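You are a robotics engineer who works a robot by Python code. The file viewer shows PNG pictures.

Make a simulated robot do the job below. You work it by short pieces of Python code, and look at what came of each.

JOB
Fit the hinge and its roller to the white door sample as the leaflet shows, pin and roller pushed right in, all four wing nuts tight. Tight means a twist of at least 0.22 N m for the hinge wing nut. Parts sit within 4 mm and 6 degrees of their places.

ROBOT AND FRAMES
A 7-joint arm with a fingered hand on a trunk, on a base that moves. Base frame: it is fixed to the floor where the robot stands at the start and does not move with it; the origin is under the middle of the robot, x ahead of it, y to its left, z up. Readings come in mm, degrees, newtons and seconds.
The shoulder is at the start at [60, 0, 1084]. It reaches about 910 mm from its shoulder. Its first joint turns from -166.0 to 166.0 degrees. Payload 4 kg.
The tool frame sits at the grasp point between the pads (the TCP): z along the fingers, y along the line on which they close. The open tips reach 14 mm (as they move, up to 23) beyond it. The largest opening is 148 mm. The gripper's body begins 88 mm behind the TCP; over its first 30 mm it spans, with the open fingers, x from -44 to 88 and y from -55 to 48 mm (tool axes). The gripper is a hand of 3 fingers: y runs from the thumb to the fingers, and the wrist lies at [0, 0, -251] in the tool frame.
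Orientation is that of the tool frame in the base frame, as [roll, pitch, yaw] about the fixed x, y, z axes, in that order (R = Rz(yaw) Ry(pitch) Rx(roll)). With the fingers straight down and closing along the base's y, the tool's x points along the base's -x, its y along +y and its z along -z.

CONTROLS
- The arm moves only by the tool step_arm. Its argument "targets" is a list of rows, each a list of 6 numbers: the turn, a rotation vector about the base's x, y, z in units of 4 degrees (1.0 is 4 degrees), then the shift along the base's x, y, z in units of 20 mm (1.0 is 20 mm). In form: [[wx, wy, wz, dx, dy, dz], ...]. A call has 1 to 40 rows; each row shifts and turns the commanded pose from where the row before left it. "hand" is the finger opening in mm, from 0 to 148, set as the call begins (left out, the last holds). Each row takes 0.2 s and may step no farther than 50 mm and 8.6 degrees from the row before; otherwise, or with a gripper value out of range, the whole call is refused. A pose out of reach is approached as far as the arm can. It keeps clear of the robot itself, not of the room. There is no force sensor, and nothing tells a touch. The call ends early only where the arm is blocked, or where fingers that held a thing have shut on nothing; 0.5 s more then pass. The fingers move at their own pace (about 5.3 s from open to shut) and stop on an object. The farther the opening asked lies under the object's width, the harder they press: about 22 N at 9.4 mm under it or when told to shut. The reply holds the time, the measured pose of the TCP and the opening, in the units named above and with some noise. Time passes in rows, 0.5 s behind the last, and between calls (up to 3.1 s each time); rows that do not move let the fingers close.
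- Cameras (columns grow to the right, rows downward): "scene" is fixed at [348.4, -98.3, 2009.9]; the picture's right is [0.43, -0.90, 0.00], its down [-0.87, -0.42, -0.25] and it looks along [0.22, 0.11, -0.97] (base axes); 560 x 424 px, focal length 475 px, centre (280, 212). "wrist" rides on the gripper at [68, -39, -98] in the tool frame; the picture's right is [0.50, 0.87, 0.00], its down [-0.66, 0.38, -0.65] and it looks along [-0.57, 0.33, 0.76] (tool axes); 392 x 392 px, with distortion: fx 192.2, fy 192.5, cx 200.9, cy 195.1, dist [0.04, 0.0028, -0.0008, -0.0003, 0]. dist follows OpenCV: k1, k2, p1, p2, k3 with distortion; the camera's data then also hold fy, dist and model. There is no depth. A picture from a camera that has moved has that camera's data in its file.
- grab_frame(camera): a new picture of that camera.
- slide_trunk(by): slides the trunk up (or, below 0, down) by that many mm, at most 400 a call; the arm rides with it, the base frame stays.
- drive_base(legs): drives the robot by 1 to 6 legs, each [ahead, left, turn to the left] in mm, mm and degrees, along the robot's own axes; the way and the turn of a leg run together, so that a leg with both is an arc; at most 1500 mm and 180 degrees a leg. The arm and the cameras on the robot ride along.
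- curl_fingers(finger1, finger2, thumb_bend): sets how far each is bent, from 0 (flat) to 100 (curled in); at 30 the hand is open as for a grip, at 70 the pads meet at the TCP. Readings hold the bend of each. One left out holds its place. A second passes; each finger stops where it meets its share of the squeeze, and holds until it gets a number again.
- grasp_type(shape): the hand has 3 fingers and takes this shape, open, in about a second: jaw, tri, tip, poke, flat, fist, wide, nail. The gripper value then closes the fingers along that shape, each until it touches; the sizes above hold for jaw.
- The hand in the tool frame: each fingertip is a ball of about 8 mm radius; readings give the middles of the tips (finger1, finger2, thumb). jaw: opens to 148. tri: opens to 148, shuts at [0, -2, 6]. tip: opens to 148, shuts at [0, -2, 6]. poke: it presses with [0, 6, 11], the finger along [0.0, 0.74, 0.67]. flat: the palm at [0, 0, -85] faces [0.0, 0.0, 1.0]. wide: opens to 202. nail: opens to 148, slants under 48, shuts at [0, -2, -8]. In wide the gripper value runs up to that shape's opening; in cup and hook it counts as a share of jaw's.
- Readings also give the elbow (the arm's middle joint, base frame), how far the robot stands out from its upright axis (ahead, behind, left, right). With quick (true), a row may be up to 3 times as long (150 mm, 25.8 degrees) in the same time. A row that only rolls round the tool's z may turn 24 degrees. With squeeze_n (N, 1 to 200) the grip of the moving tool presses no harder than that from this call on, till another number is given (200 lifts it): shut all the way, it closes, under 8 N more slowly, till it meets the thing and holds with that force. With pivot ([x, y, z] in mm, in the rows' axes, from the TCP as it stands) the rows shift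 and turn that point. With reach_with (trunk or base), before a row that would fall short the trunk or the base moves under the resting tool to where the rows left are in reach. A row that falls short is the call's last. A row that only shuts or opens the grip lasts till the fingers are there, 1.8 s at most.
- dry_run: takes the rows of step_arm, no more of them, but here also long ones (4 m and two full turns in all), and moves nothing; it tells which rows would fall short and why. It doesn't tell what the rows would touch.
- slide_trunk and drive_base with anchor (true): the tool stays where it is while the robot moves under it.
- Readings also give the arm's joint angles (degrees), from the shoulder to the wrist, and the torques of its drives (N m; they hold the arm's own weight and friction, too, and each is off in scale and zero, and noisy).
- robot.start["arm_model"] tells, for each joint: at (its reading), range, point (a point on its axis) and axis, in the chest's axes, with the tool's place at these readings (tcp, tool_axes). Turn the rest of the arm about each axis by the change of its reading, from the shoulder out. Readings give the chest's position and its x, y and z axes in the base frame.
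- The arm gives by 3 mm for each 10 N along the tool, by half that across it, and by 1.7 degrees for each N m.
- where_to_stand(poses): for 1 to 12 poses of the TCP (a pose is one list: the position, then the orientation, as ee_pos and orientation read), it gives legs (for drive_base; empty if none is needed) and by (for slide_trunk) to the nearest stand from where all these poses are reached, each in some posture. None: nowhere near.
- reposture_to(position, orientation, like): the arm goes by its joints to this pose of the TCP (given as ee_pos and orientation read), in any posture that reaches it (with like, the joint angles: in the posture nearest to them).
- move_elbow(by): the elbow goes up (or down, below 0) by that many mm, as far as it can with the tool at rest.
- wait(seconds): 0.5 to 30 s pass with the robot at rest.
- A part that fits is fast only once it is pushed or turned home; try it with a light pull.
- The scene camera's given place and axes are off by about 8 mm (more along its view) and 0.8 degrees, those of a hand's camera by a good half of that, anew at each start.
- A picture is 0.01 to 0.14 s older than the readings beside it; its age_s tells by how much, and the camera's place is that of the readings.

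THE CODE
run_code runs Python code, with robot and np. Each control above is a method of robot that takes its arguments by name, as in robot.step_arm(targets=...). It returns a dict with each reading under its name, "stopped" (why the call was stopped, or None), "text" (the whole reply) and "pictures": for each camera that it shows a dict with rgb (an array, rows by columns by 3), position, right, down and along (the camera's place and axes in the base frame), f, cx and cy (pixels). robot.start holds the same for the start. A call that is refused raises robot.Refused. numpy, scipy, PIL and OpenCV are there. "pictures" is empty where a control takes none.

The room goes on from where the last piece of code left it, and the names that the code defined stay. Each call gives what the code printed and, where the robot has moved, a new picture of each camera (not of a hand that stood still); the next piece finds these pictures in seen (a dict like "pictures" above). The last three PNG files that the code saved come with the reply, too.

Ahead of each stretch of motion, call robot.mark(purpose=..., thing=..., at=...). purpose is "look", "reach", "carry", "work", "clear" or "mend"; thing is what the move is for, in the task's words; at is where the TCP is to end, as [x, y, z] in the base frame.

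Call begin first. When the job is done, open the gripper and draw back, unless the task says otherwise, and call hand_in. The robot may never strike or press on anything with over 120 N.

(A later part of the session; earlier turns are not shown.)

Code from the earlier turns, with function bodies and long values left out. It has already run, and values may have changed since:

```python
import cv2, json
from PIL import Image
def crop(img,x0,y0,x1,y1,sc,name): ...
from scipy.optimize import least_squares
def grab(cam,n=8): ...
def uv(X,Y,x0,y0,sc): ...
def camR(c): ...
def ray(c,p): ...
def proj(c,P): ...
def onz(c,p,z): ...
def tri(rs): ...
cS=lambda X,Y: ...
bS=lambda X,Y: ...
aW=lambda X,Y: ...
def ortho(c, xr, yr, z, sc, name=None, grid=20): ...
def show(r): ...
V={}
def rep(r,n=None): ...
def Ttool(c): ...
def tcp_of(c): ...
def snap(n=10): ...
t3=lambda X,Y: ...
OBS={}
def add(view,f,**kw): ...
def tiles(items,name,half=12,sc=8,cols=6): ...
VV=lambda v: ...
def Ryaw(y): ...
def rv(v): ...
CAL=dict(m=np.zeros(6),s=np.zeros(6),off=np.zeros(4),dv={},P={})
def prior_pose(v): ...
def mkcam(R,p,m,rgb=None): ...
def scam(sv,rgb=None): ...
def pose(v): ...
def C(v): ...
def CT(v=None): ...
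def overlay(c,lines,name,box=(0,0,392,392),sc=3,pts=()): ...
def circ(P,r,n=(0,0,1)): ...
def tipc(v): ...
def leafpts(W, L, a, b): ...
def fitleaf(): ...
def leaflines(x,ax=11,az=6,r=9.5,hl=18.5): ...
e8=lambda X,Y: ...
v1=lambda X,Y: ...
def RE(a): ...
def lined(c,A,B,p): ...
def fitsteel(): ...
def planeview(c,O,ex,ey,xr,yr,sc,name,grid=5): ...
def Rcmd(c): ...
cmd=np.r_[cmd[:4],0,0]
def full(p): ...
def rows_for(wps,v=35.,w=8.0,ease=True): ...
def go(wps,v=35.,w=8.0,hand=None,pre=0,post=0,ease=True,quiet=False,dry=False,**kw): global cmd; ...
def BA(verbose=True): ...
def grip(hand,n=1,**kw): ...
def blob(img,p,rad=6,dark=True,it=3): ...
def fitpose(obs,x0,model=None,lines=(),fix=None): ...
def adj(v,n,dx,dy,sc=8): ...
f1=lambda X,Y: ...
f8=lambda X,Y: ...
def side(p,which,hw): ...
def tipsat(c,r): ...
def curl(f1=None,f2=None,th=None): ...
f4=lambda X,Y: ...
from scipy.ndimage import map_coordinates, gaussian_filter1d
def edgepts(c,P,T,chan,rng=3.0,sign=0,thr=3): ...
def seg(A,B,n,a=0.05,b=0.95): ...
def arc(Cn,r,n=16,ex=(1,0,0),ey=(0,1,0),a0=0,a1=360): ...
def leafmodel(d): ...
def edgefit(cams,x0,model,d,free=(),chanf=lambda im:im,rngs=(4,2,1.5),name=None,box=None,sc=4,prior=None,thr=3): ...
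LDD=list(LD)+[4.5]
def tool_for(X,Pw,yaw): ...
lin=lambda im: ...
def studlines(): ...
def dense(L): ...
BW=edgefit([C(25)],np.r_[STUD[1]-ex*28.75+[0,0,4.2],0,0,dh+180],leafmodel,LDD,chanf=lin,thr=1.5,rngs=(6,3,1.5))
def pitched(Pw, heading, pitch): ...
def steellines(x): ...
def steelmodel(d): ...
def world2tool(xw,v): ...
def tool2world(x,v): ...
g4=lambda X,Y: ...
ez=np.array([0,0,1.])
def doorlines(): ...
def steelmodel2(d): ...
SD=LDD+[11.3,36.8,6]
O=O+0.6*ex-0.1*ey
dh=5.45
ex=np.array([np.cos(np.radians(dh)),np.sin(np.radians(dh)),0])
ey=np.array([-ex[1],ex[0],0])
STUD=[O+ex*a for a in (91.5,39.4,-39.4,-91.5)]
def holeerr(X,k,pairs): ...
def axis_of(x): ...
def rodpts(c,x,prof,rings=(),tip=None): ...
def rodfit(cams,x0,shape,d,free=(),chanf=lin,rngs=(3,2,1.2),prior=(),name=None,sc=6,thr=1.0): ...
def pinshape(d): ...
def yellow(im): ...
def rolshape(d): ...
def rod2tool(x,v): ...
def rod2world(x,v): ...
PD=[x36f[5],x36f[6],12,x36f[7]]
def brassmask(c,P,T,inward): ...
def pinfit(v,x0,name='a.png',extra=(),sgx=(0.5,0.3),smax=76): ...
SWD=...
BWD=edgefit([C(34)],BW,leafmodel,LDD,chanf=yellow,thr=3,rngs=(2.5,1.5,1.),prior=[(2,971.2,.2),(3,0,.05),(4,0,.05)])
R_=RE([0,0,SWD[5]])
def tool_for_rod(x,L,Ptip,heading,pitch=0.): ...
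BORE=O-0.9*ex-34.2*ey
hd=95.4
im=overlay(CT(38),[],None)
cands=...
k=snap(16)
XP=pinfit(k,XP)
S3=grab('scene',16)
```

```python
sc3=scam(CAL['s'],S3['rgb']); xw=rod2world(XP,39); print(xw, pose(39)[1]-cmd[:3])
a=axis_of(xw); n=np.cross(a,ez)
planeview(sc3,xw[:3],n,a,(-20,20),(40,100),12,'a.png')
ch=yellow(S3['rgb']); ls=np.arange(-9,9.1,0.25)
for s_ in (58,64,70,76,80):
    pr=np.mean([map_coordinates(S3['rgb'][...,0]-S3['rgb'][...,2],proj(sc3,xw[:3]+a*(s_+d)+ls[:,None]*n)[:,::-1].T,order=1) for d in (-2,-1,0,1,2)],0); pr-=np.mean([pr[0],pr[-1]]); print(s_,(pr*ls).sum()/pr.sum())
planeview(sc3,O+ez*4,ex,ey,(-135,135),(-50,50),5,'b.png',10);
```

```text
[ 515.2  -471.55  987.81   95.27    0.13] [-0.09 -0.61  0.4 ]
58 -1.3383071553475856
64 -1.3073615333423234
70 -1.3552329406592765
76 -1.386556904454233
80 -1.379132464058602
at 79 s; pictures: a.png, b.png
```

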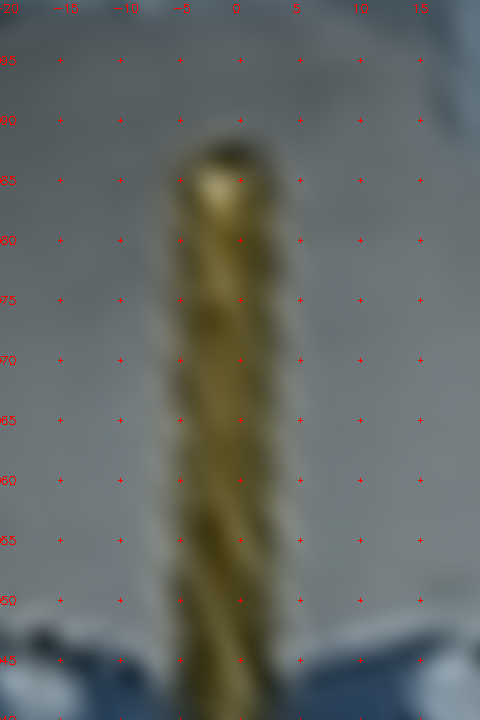

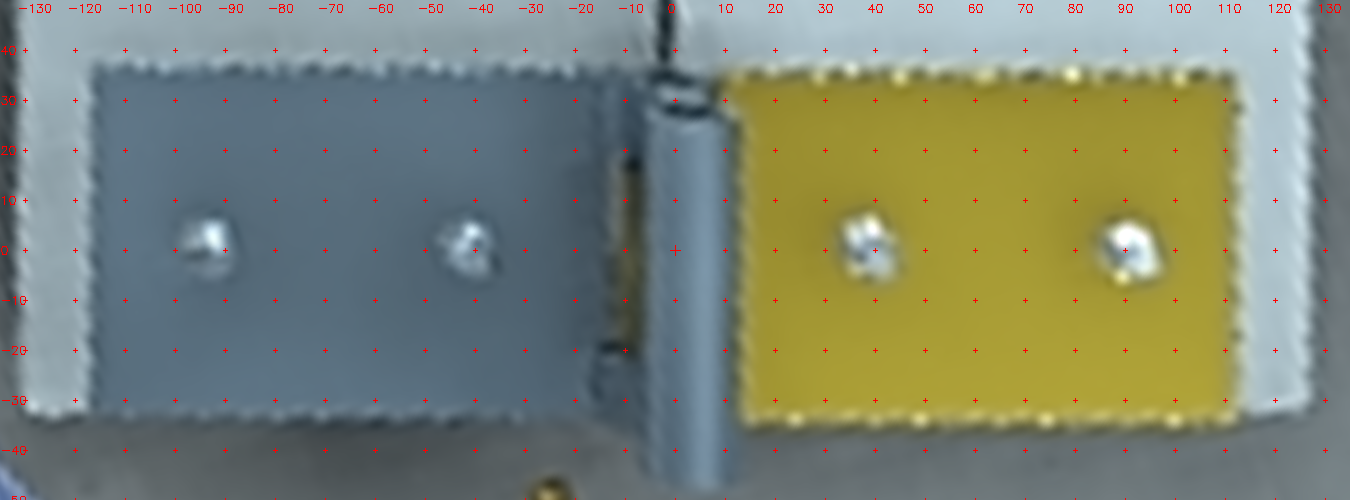

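```python
BORE=BORE+0.2*ex-0.3*ez
pinat=lambda d:tool_for_rod(XP,PD[0],BORE+ey*d,hd)-CAL['off']
robot.mark(purpose='work',thing='hinge pin',at=[float(a) for a in pinat(38)[:3]])
go(pinat(-3),v=12)
go(pinat(12),v=5,ease=False); k=snap(16); V[k]['touch']=True
XP2=pinfit(k,XP,smax=66)
```

```text
rows 3 t 80.5 stop None 
 cmd [ 537.07 -434.45  982.13  184.88    1.78    0.17] ee [536.4, -434.0, 981.2] [178.2, -0.1, -175.3] gap 27.2 bend [68.0, 68.0, 54.0] 
 tips [[10.3, 6.3, 5.1], [-9.6, 6.2, 5.2], [-0.1, -34.9, 4.2]] 
 q [56.0, 40.4, 18.8, 72.9, -11.6, 70.0, -132.0] tau [0.56, -25.43, 1.74, -8.66, 0.11, -0.04, -0.03]
rows 3 t 81.5 stop None 
 cmd [ 535.65 -419.52  982.13  184.88    1.78    0.17] ee [534.7, -420.6, 981.4] [178.2, -0.1, -175.3] gap 27.1 bend [68.0, 68.0, 54.0] 
 tips [[10.3, 6.3, 5.1], [-9.6, 6.2, 5.2], [-0.1, -34.9, 4.2]] 
 q [55.6, 38.5, 19.1, 76.5, -11.3, 68.3, -130.8] tau [-0.64, -23.88, 1.7, -9.77, 0.08, -0.02, 0.0]
view 40
pin [ -0.12 -29.06   3.92  89.4    2.34] tip [ 0.78 56.41  7.41] pinch [0.24 4.91 5.3 ] med 0.1072629684450765
at 81 s; pictures: scene, wrist, a.png
```

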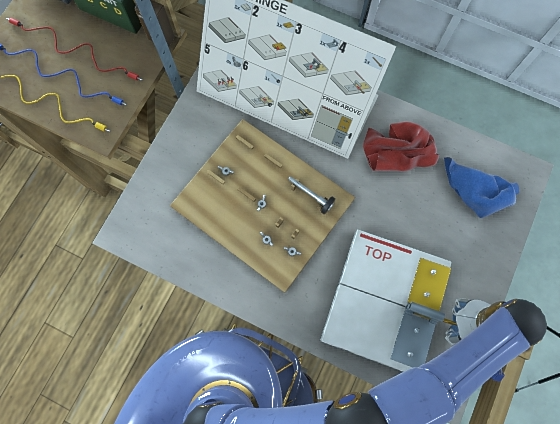

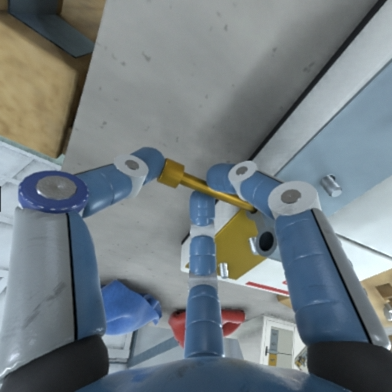

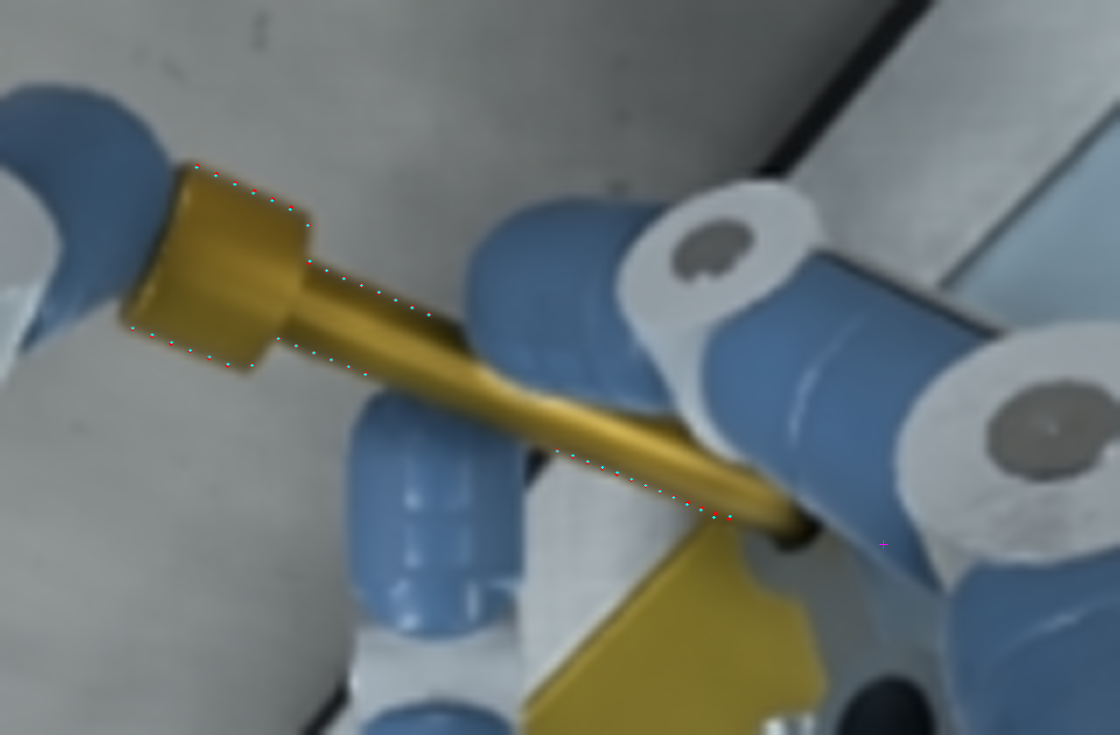

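```python
go(pinat(38),v=6,ease=False); k=snap(12); V[k]['touch']=True; crop(V[k]['rgb'],130,120,330,290,5,'a.png')
```

```text
rows 5 t 82.9 stop None 
 cmd [ 533.18 -393.64  982.13  184.88    1.78    0.17] ee [532.3, -391.7, 981.3] [178.2, -0.1, -175.3] gap 26.9 bend [68.0, 68.0, 54.0] 
 tips [[10.3, 6.3, 5.1], [-9.6, 6.2, 5.2], [-0.1, -34.9, 4.2]] 
 q [54.9, 34.9, 19.6, 82.7, -10.8, 65.6, -128.7] tau [0.36, -22.64, 1.56, -8.84, 0.12, -0.02, -0.06]
view 41
at 83 s; pictures: scene, wrist, a.png
```

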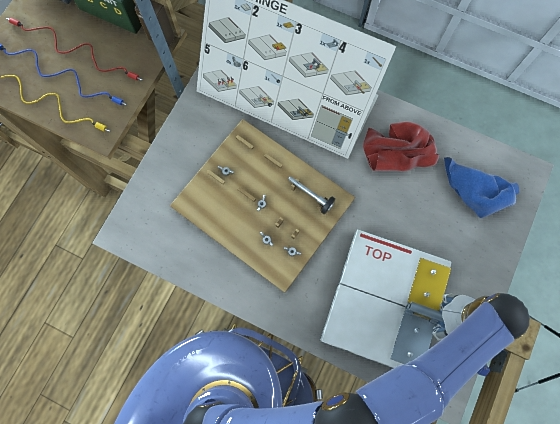

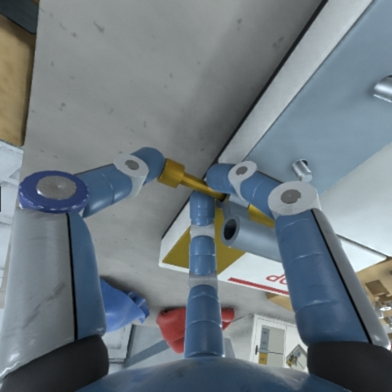

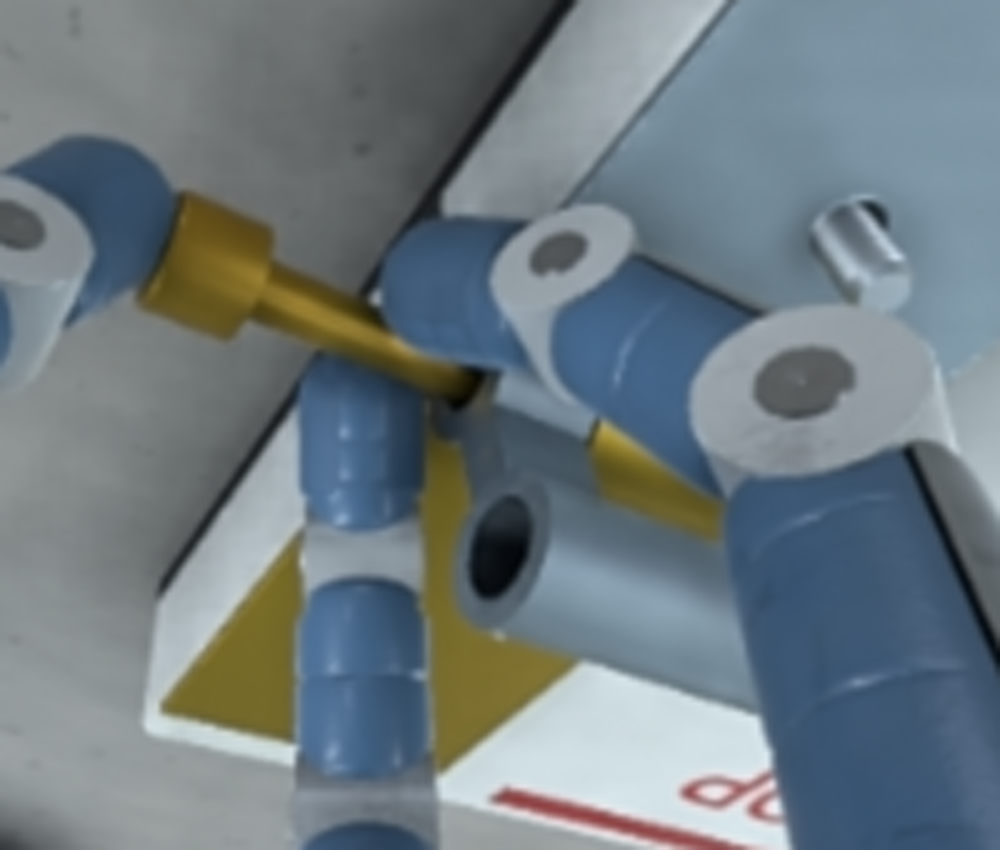

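```python
r=curl(61.5,61.5)
th=np.array(r['fingertips'][2])
def pushpose(Pth,heading,pitch,th):
    h=np.radians(heading); c=np.r_[0,0,0,heading+90,-pitch*np.array([-np.sin(h),np.cos(h)])]; c[:3]=Pth-Rcmd(c)@th; return c-CAL['off']
cur=(cmd[:3]+Rcmd(cmd)@th-BORE)@ey; print('thumb along',cur)
go([pushpose(BORE+ey*(cur+2),hd,10,th),pushpose(BORE-ey*26,hd,12,th)],v=7,w=6); k=snap(12); V[k]['touch']=True; crop(V[k]['rgb'],100,100,300,270,5,'a.png')
```

```text
rows None t 84.1 stop None 
 cmd [ 533.18 -393.64  982.13  184.88    1.78    0.17] ee [532.1, -392.1, 981.6] [178.2, -0.1, -175.3] gap 42.2 bend [62.0, 62.0, 52.0] 
 tips [[20.9, 10.4, 6.7], [-20.7, 12.6, 6.3], [-0.1, -41.7, 5.7]] 
 q [54.9, 35.0, 19.6, 82.7, -10.7, 65.7, -128.7] tau [-0.57, -22.08, 1.86, -8.22, 0.26, 0.09, -0.04]
thumb along -60.17093157616012
rows 8 t 86.2 stop None 
 cmd [ 529.91 -361.55  991.4   185.47   11.95    1.13] ee [529.3, -361.2, 991.0] [167.9, 0.3, -174.8] gap 43.4 bend [61.0, 61.0, 52.0] 
 tips [[21.7, 12.3, 6.8], [-20.2, 13.0, 5.3], [-0.1, -41.7, 5.7]] 
 q [57.5, 36.5, 22.5, 80.0, -4.5, 73.8, -132.0] tau [-0.14, -22.33, 1.87, -8.37, 0.33, 0.08, -0.02]
view 42
at 86 s; pictures: scene, wrist, a.png
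```

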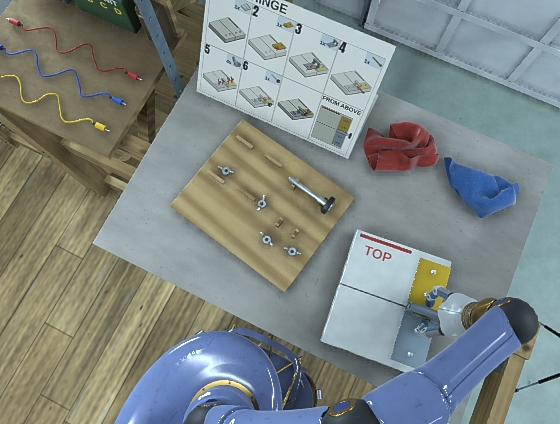

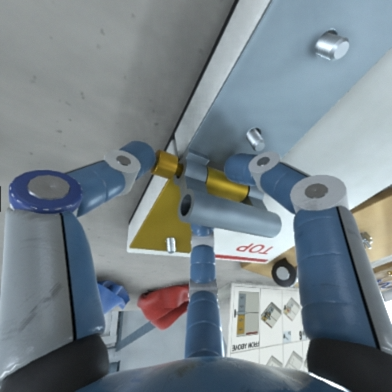

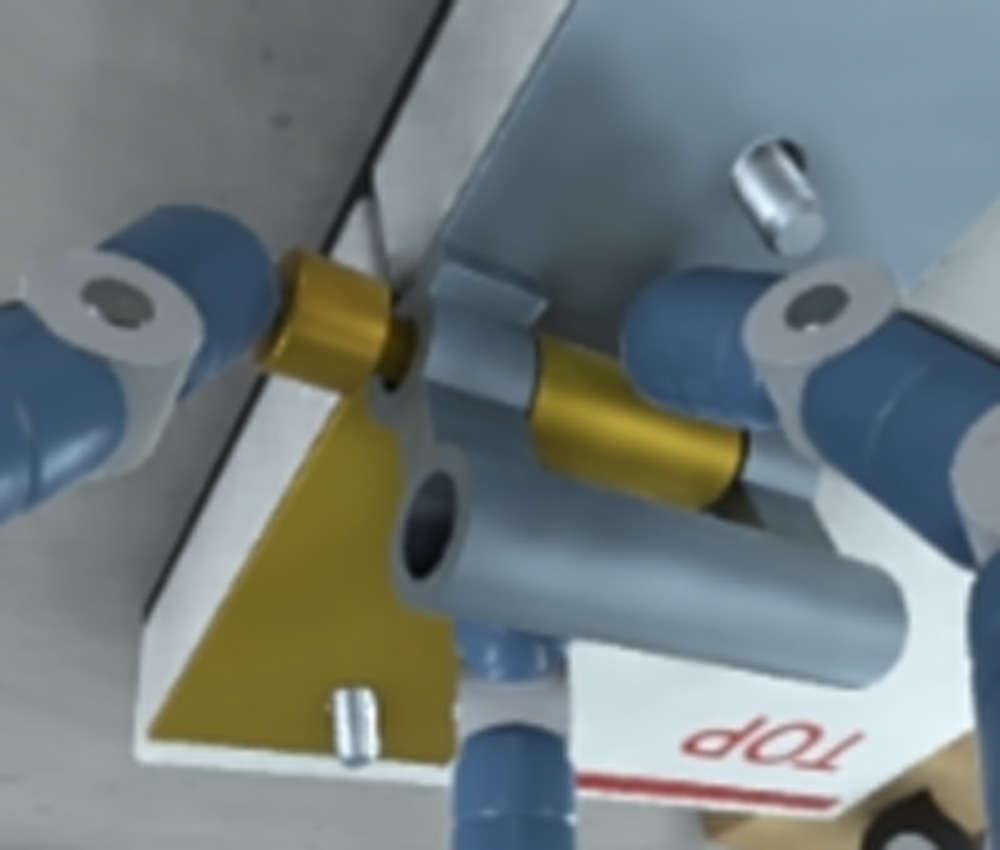

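```python
curl(th=63); k=snap(12); V[k]['touch']=True; crop(V[k]['rgb'],100,100,300,270,5,'a.png')
planeview(C(k),BORE,ey,-ex,(-30,30),(-20,20),14,'b.png');
```

```text
rows None t 87.3 stop None 
 cmd [ 529.91 -361.55  991.4   185.47   11.95    1.13] ee [528.2, -364.0, 990.5] [168.2, 0.4, -174.8] gap 33.0 bend [61.0, 61.0, 60.0] 
 tips [[21.7, 12.3, 6.8], [-20.2, 13.0, 5.3], [-0.7, -30.6, 8.1]] 
 q [57.5, 36.6, 22.5, 79.9, -4.6, 73.7, -132.0] tau [-2.14, -22.16, 3.21, -6.29, 1.34, 0.93, 0.0]
view 43
at 87 s; pictures: scene, wrist, a.png, b.png
```

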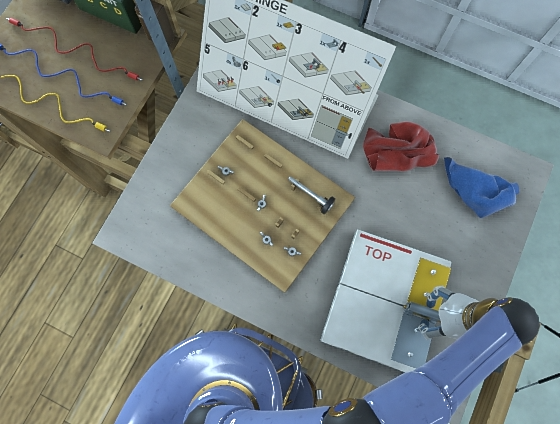

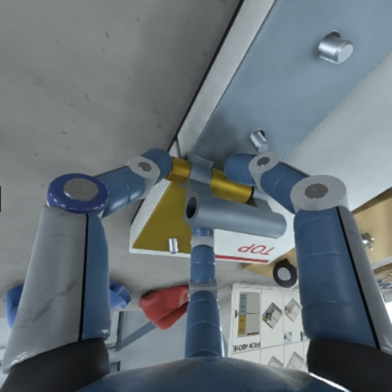

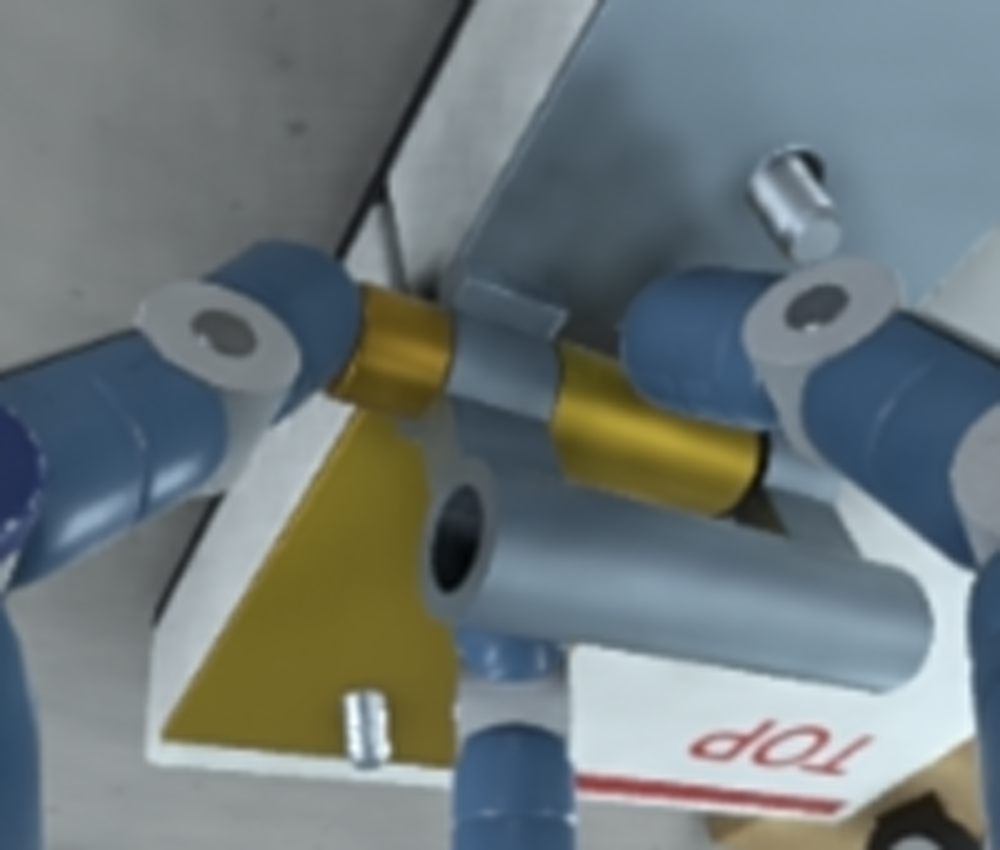

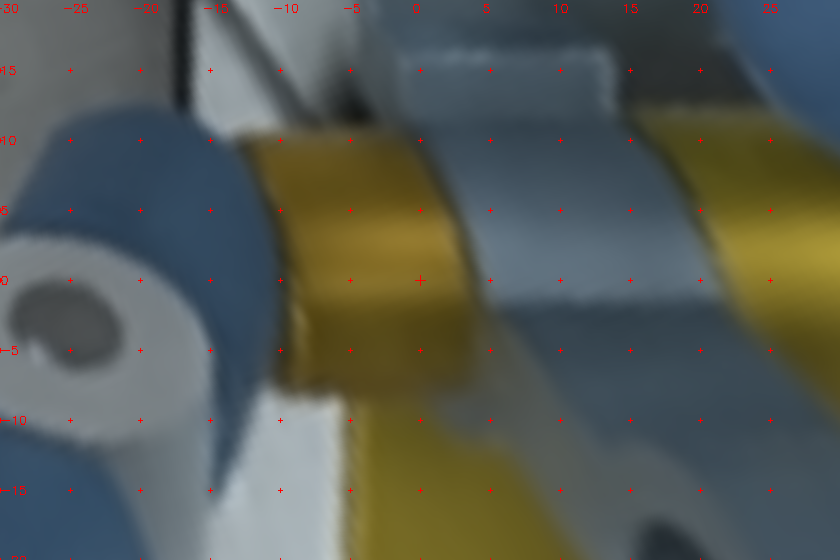

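```python
go(cmd+np.r_[ey*7+ez*1,0,0,0],v=3,ease=False,squeeze_n=20); k=snap(12); V[k]['touch']=True; overlay(C(k),studlines()+doorlines(),'a.png',(100,20,370,290),4)
planeview(C(k),BORE,ey,-ex,(-30,30),(-20,20),14,'b.png');
```

```text
rows 3 t 88.4 stop None 
 cmd [ 529.25 -354.58  992.4   185.47   11.95    1.13] ee [528.8, -359.5, 992.8] [168.5, 0.4, -174.8] gap 36.8 bend [61.0, 61.0, 59.0] 
 tips [[21.7, 12.3, 6.8], [-20.2, 13.0, 5.3], [0.5, -35.2, 9.6]] 
 q [57.4, 35.6, 22.6, 81.2, -4.5, 73.0, -131.6] tau [-4.01, -20.82, 4.33, -3.01, 2.4, 1.73, 0.06]
view 44
at 88 s; pictures: scene, wrist, a.png, b.png
```

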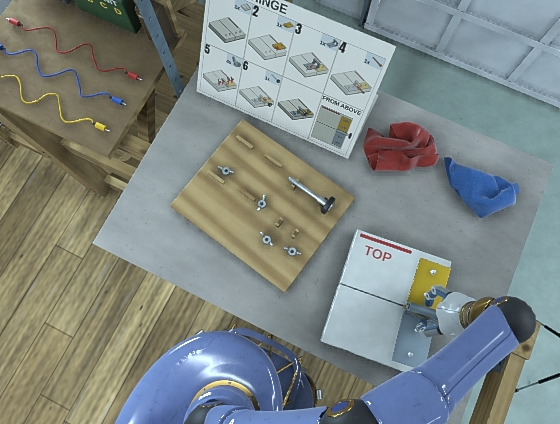

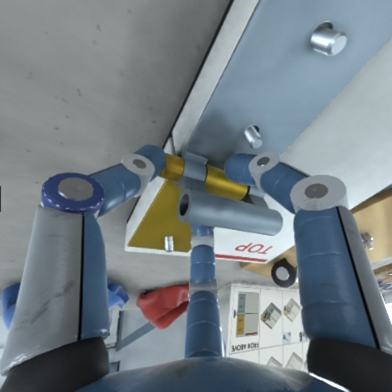

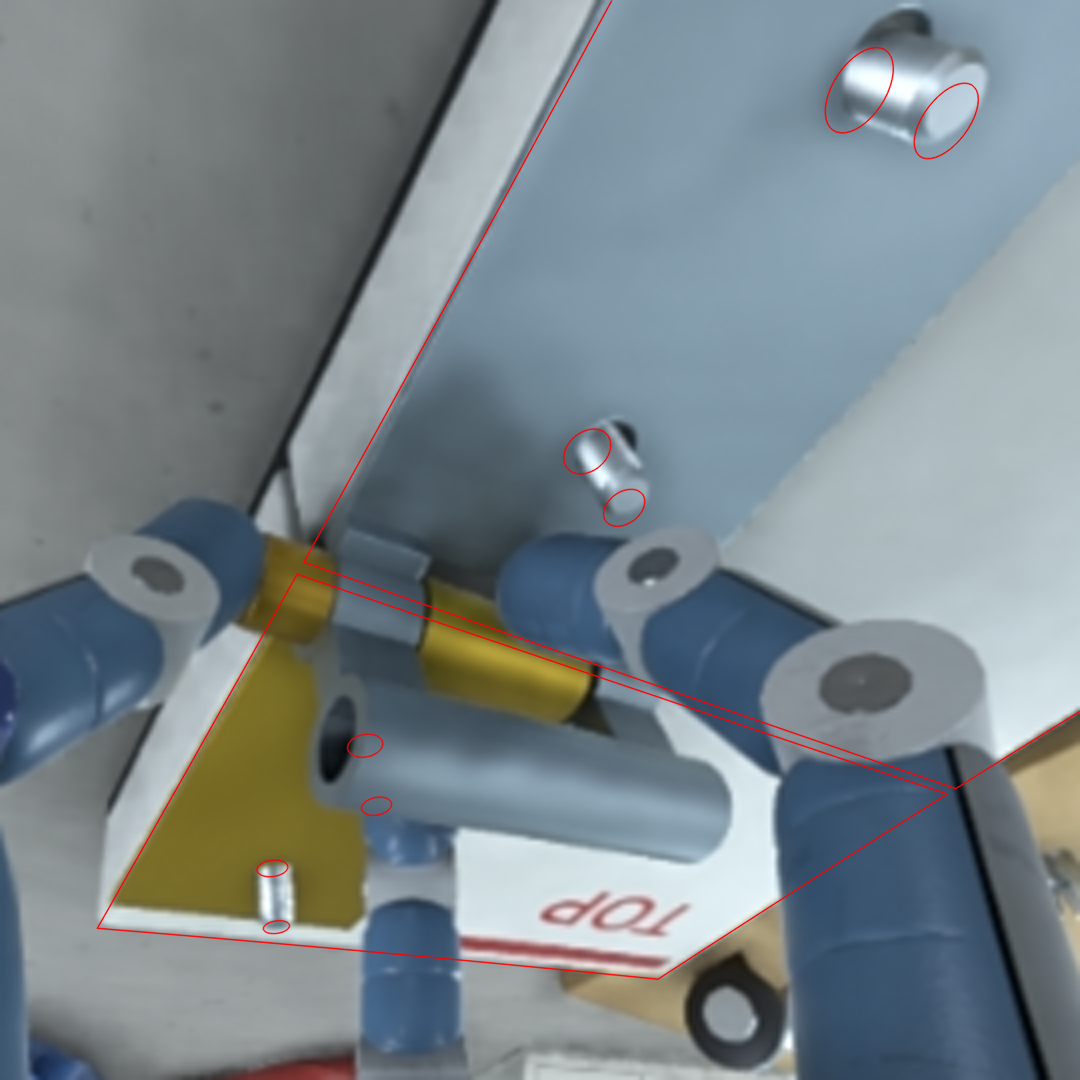

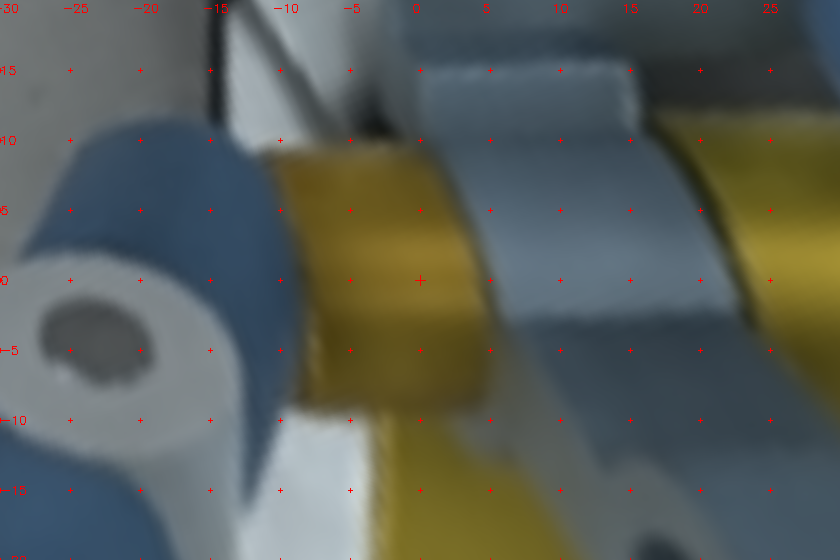

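```python
T=pushpose(BORE-ey*9.2,hd,0,np.array([0,8,5.5]))
robot.mark(purpose='work',thing='hinge pin',at=[float(a) for a in T[:3]])
go([np.r_[T[:3]+[0,0,6]-ey*1,T[3],cmd[4:]*.6],T+np.r_[-ey*1.0,0,0,0]],v=12,squeeze_n=10)
curl(70,70,58); k=snap(12); V[k]['touch']=True; a=planeview(C(k),BORE,ey,-ex,(-40,30),(-25,25),10,None)
go(cmd+np.r_[-ey*3,0,0,0],v=1.5,ease=False); k=snap(12); V[k]['touch']=True; b=planeview(C(k),BORE,ey,-ex,(-40,30),(-25,25),10,None)
Image.fromarray(np.vstack([a,b])).save('a.png')
```

```text
rows 5 t 89.8 stop None 
 cmd [ 532.99 -393.21  982.66  185.47    0.      0.  ] ee [531.2, -393.4, 983.7] [179.9, 0.3, -174.6] gap 26.4 bend [61.0, 61.0, 63.0] 
 tips [[21.7, 12.3, 6.8], [-20.2, 13.0, 5.3], [0.8, -23.5, 6.8]] 
 q [54.5, 33.8, 19.3, 84.3, -11.6, 63.7, -128.7] tau [0.14, -22.84, 1.74, -8.59, 0.0, -0.02, -0.03]
rows None t 91.0 stop None 
 cmd [ 532.99 -393.21  982.66  185.47    0.      0.  ] ee [533.3, -392.0, 984.7] [179.9, 0.3, -174.6] gap 26.4 bend [65.0, 64.0, 57.0] 
 tips [[13.8, 7.4, 8.1], [-15.2, 7.7, 7.8], [-0.3, -32.0, 6.2]] 
 q [54.5, 33.8, 19.3, 84.3, -11.6, 63.8, -128.6] tau [0.26, -22.61, 1.31, -8.88, -0.09, 0.01, -0.04]
view 45
rows 2 t 91.9 stop None 
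 cmd [ 533.27 -396.19  982.66  185.47    0.      0.  ] ee [532.7, -395.7, 983.4] [179.9, 0.3, -174.6] gap 26.1 bend [65.0, 64.0, 57.0] 
 tips [[12.8, 6.9, 8.9], [-15.0, 8.0, 10.1], [-0.3, -32.0, 6.2]] 
 q [54.6, 34.1, 19.3, 83.7, -11.6, 64.0, -128.9] tau [0.97, -20.91, 0.84, -8.52, -0.32, 0.11, -0.07]
view 46
at 92 s; pictures: scene, wrist, a.png
```

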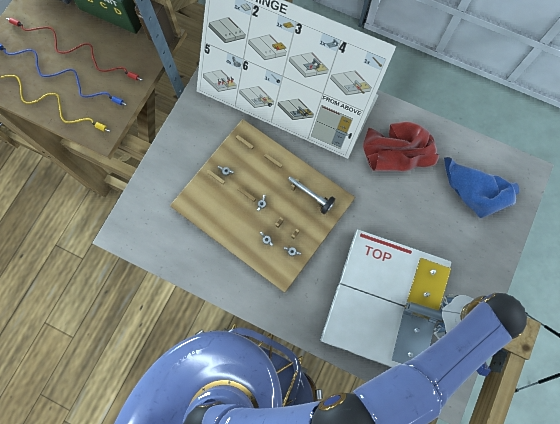

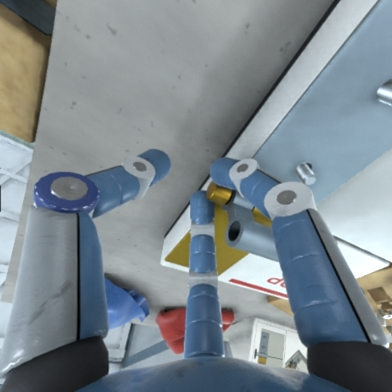

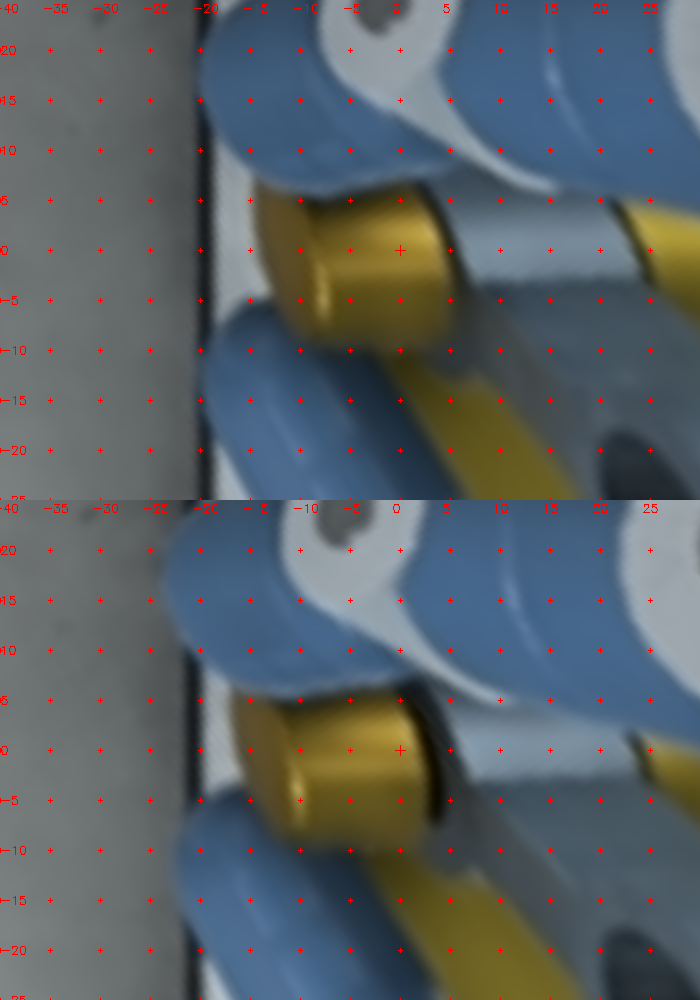

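```python
curl(63,63,66)
tp=np.array([0,4,6.])
go(pushpose(BORE-ey*25,hd,0,tp),v=10)
grip(1)
go(pushpose(BORE-ey*10,hd,0,tp),v=4,ease=False); k=snap(12); V[k]['touch']=True; overlay(C(k),studlines()+doorlines(),'a.png',(120,60,392,320),4)
```

```text
rows None t 93.0 stop None 
 cmd [ 533.27 -396.19  982.66  185.47    0.      0.  ] ee [533.0, -394.8, 983.7] [179.9, 0.3, -174.6] gap 13.7 bend [64.0, 64.0, 66.0] 
 tips [[13.9, 9.4, 8.8], [-13.9, 8.0, 8.7], [0.0, -15.5, 6.0]] 
 q [54.6, 34.2, 19.2, 83.7, -11.6, 63.9, -128.9] tau [0.35, -22.76, 1.16, -8.78, -0.16, 0.09, -0.04]
rows 1 t 93.8 stop None 
 cmd [ 534.02 -403.96  983.16  185.47   -0.     -0.  ] ee [533.4, -403.4, 982.8] [179.9, 0.3, -174.6] gap 13.4 bend [63.0, 63.0, 66.0] 
 tips [[13.9, 9.4, 8.8], [-15.1, 9.6, 9.6], [0.0, -15.5, 6.0]] 
 q [54.8, 35.2, 19.1, 81.9, -11.8, 64.7, -129.5] tau [0.28, -23.18, 1.31, -8.44, -0.08, -0.01, -0.01]
rows 1 t 94.7 stop None 
 cmd [ 534.02 -403.96  983.16  185.47   -0.     -0.  ] ee [533.4, -403.4, 982.8] [180.0, 0.3, -174.6] gap 0.0 bend [70.0, 70.0, 70.0] 
 tips [[8.4, 5.4, 6.7], [-5.5, 3.7, 5.7], [-0.4, -7.4, 6.0]] 
 q [54.8, 35.2, 19.1, 82.0, -11.8, 64.7, -129.5] tau [-0.29, -22.55, 1.45, -9.02, 0.06, 0.04, -0.05]
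rows 4 t 96.0 stop None 
 cmd [ 532.59 -389.02  983.16  185.47   -0.     -0.  ] ee [532.9, -393.6, 983.8] [-179.9, 0.3, -174.7] gap 0.0 bend [70.0, 71.0, 69.0] 
 tips [[6.9, 1.3, 6.3], [-6.1, 0.0, 6.2], [0.7, -11.1, 5.9]] 
 q [54.5, 33.4, 19.3, 84.9, -11.6, 63.3, -128.4] tau [-3.94, -21.68, 3.89, -5.87, 1.7, 1.0, -0.03]
view 47
at 96 s; pictures: scene, wrist, a.png
```

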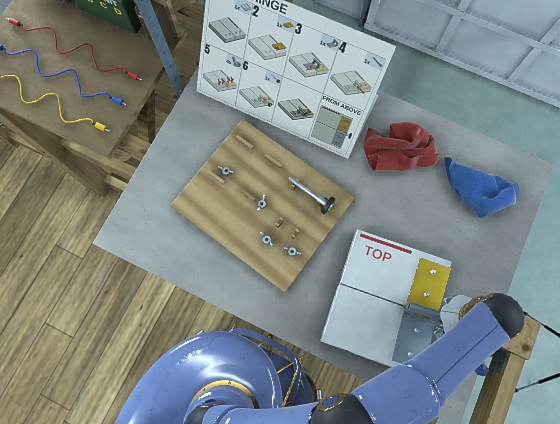

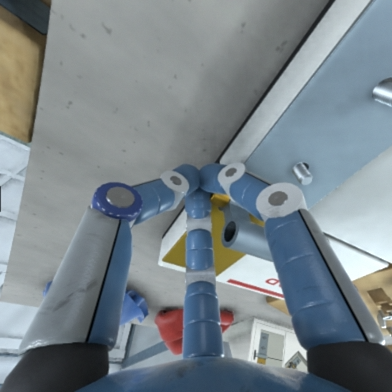

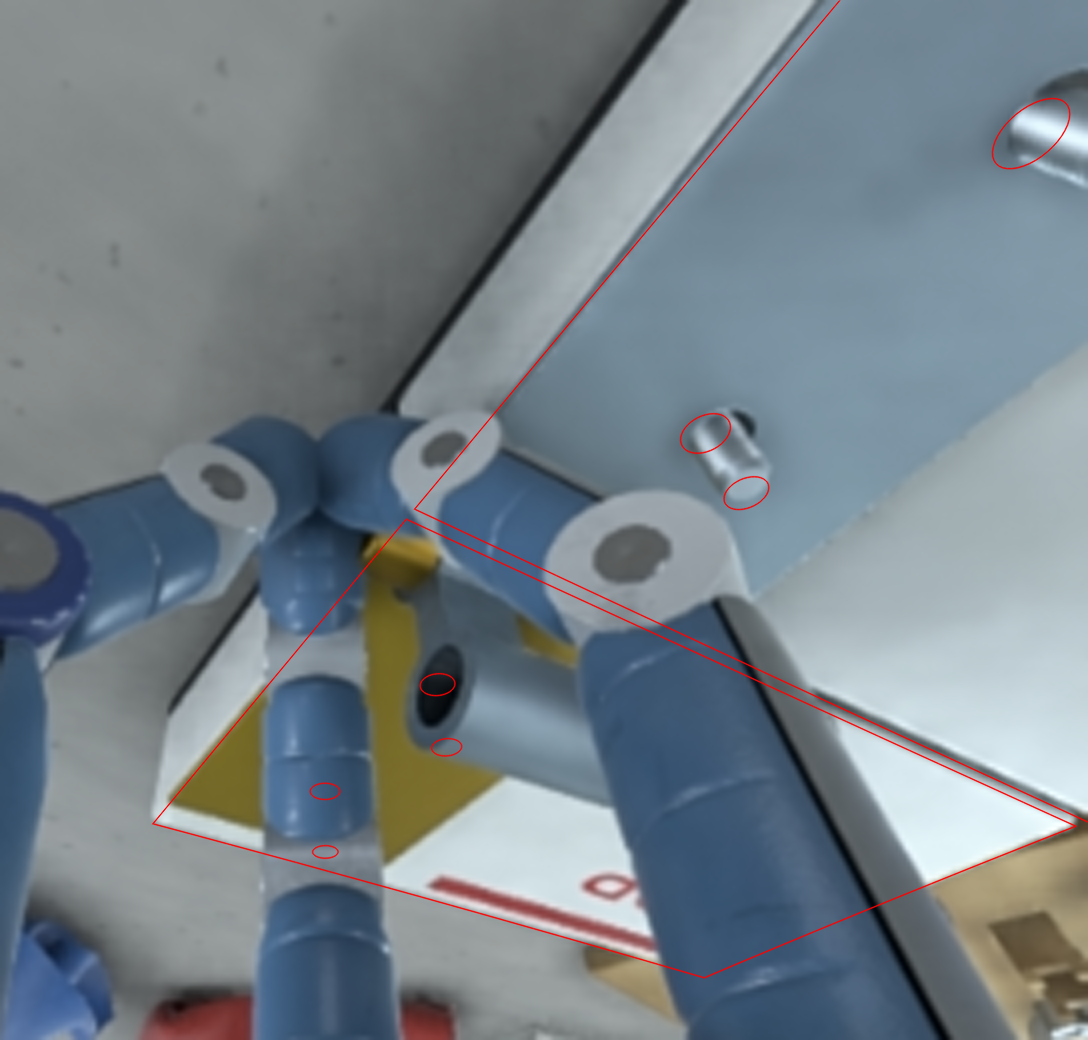

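```python
go(pushpose(BORE+ey*3,hd,0,tp),v=4,ease=False); k=snap(12); V[k]['touch']=True; overlay(C(k),studlines()+doorlines(),'a.png',(120,60,392,320),4)
```

```text
rows 4 t 97.3 stop None 
 cmd [ 531.36 -376.08  983.16  185.47   -0.     -0.  ] ee [529.8, -384.1, 983.0] [-179.7, 0.4, -174.9] gap 1.4 bend [71.0, 71.0, 68.0] 
 tips [[6.9, -1.8, 5.0], [-7.8, -3.9, 5.0], [0.0, -12.9, 7.3]] 
 q [54.1, 32.0, 19.4, 87.3, -11.5, 62.1, -127.3] tau [-8.41, -19.68, 6.56, -1.92, 3.84, 1.88, -0.1]
view 48
at 97 s; pictures: scene, wrist, a.png
```

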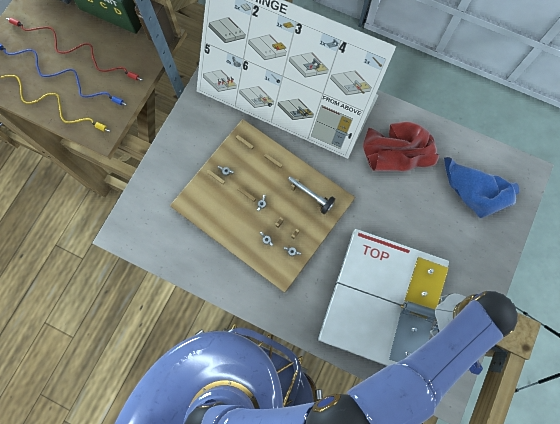

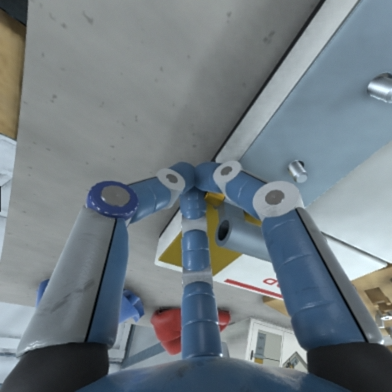

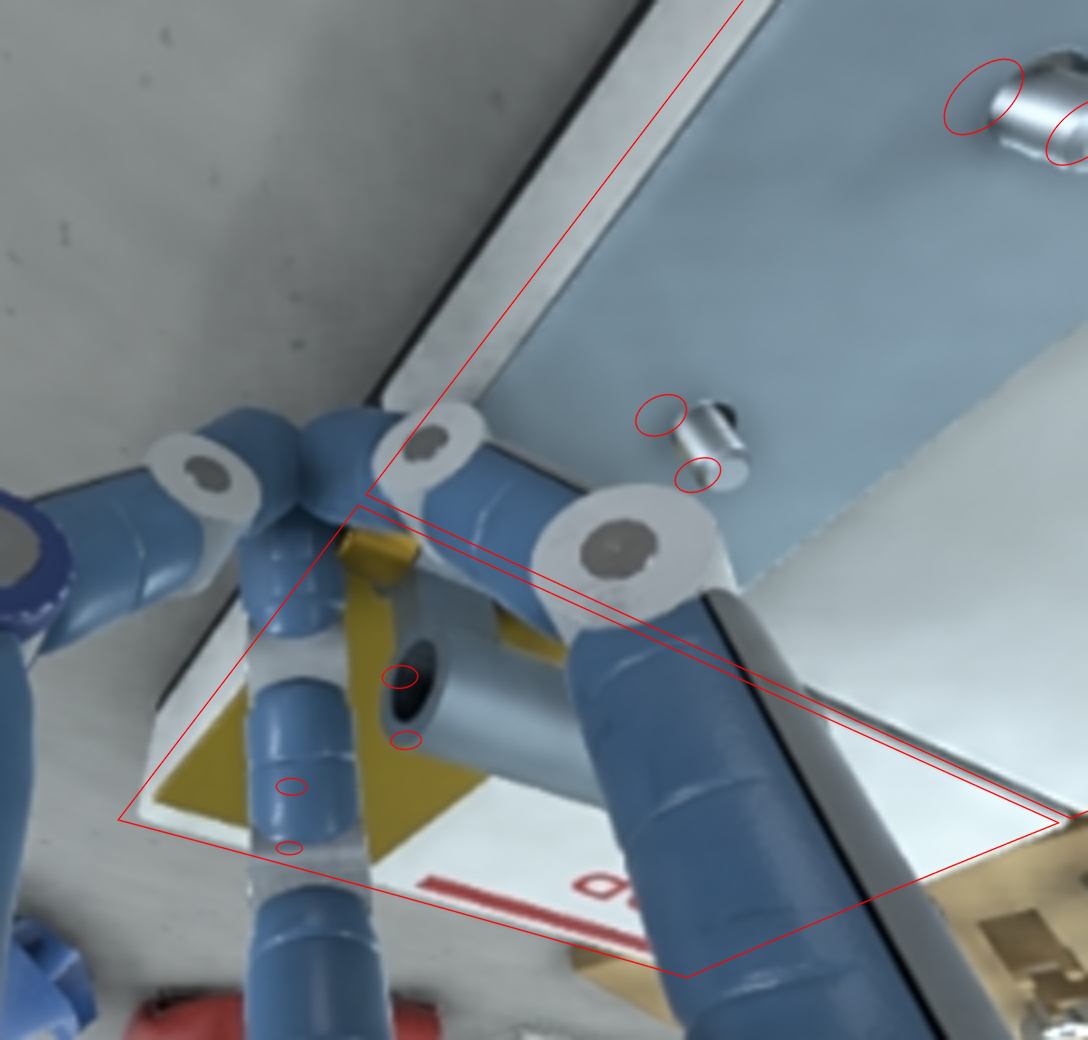

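```python
c35=lambda X,Y:uv(X,Y,60,0,4)
for n,rad in [('n1',10),('n2',9),('n3',6)]: OBS[(35,n)]=blob(V[35]['rgb'],proj(C(35),CAL['P'][n])[0],rad); print(n,OBS[(35,n)]-proj(C(35),CAL['P'][n])[0])
W={}
W['n1']=[tri([ray(C(35),c35(369,358)),ray(C(3),t3(457,371)),ray(C(2),uv(372,222,240,150,10))]),tri([ray(C(35),c35(628,427)),ray(C(3),t3(537,283)),ray(C(2),uv(652,205,240,150,10))])]
W['n2']=[tri([ray(C(35),c35(798,441)),ray(C(3),t3(591,200))]),tri([ray(C(35),c35(938,591)),ray(C(3),t3(732,151))])]
for n,w in W.items():
    d=w[1][0]-w[0][0]; print(n,w,np.linalg.norm(d),np.degrees(np.arctan2(d[1],d[0])),(w[0][0]+w[1][0])/2,CAL['P'][n])
zt=w[0][0][2]
for n,v,pts in [('n3',3,[(892,228),(942,332)]),('n3',26,[(893,226)]),('n4',4,[(568,124)]),('n4',9,[(45,322)]),('n4',5,[(476,714)])]:
    for p in pts: d=onz(C(v),t3(*p),zt)-CAL['P'][n]; print(n,v,np.linalg.norm(d[:2]),np.degrees(np.arctan2(d[1],d[0])))
```

```text
n1 [-0.17 -0.1 ]
n2 [-0.01 -0.01]
n3 [-0.32  0.21]
n1 [(array([534.75, -52.18, 958.04]), array([0.11, 0.19, 0.11])), (array([531.15, -12.49, 959.44]), array([0.23, 0.15, 0.11]))] 39.87833565362237 95.19181924353579 [532.95 -32.34 958.74] [532.88 -32.41 948.98]
n2 [(array([525.02,  13.62, 958.56]), array([0.19, 0.19])), (array([539.93,  50.3 , 958.73]), array([0.28, 0.28]))] 39.59763889500334 67.87972861121146 [532.47  31.96 958.65] [532.67  32.06 948.83]
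n3 3 20.08675660627136 -175.01293257970465
n3 3 18.60608206205045 3.363953248706742
n3 26 19.590855584718025 -176.1662672718772
n4 4 19.714195447460558 -85.12142300287253
n4 9 19.698196442146127 93.42956514710549
n4 5 20.418882871703136 95.14815269313074
at 97 s; pictures: none, as the robot has not moved
```

```python
NH={'n1':95.2,'n2':67.9,'n3':4.0,'n4':94.5}
NP={n:np.r_[CAL['P'][n][:2],935.3] for n in NH}
hv=lambda h:np.array([np.cos(np.radians(h)),np.sin(np.radians(h)),0])
ims=[]
for n,v in [('n4',9),('n4',6),('n3',9),('n3',13),('n1',2),('n3',36)]:
    c=dict(C(v)); c['rgb']=(c['rgb']-50)*1.7; nn=hv(NH[n]+90); nn=nn*np.sign(nn@(c['position']-NP[n]))
    ims.append(planeview(c,NP[n]+nn*1.9,hv(NH[n]),ez,(-27,27),(-6,30),11,None))
Image.fromarray(np.vstack([np.hstack(ims[i:i+2]) for i in (0,2,4)])).save('a.png')
planeview(C(35),NP['n1']+ez*13.6,hv(NH['n1']),hv(NH['n1']+90),(-27,27),(-15,15),18,'b.png');
```

```text
at 97 s; pictures: a.png, b.png
```

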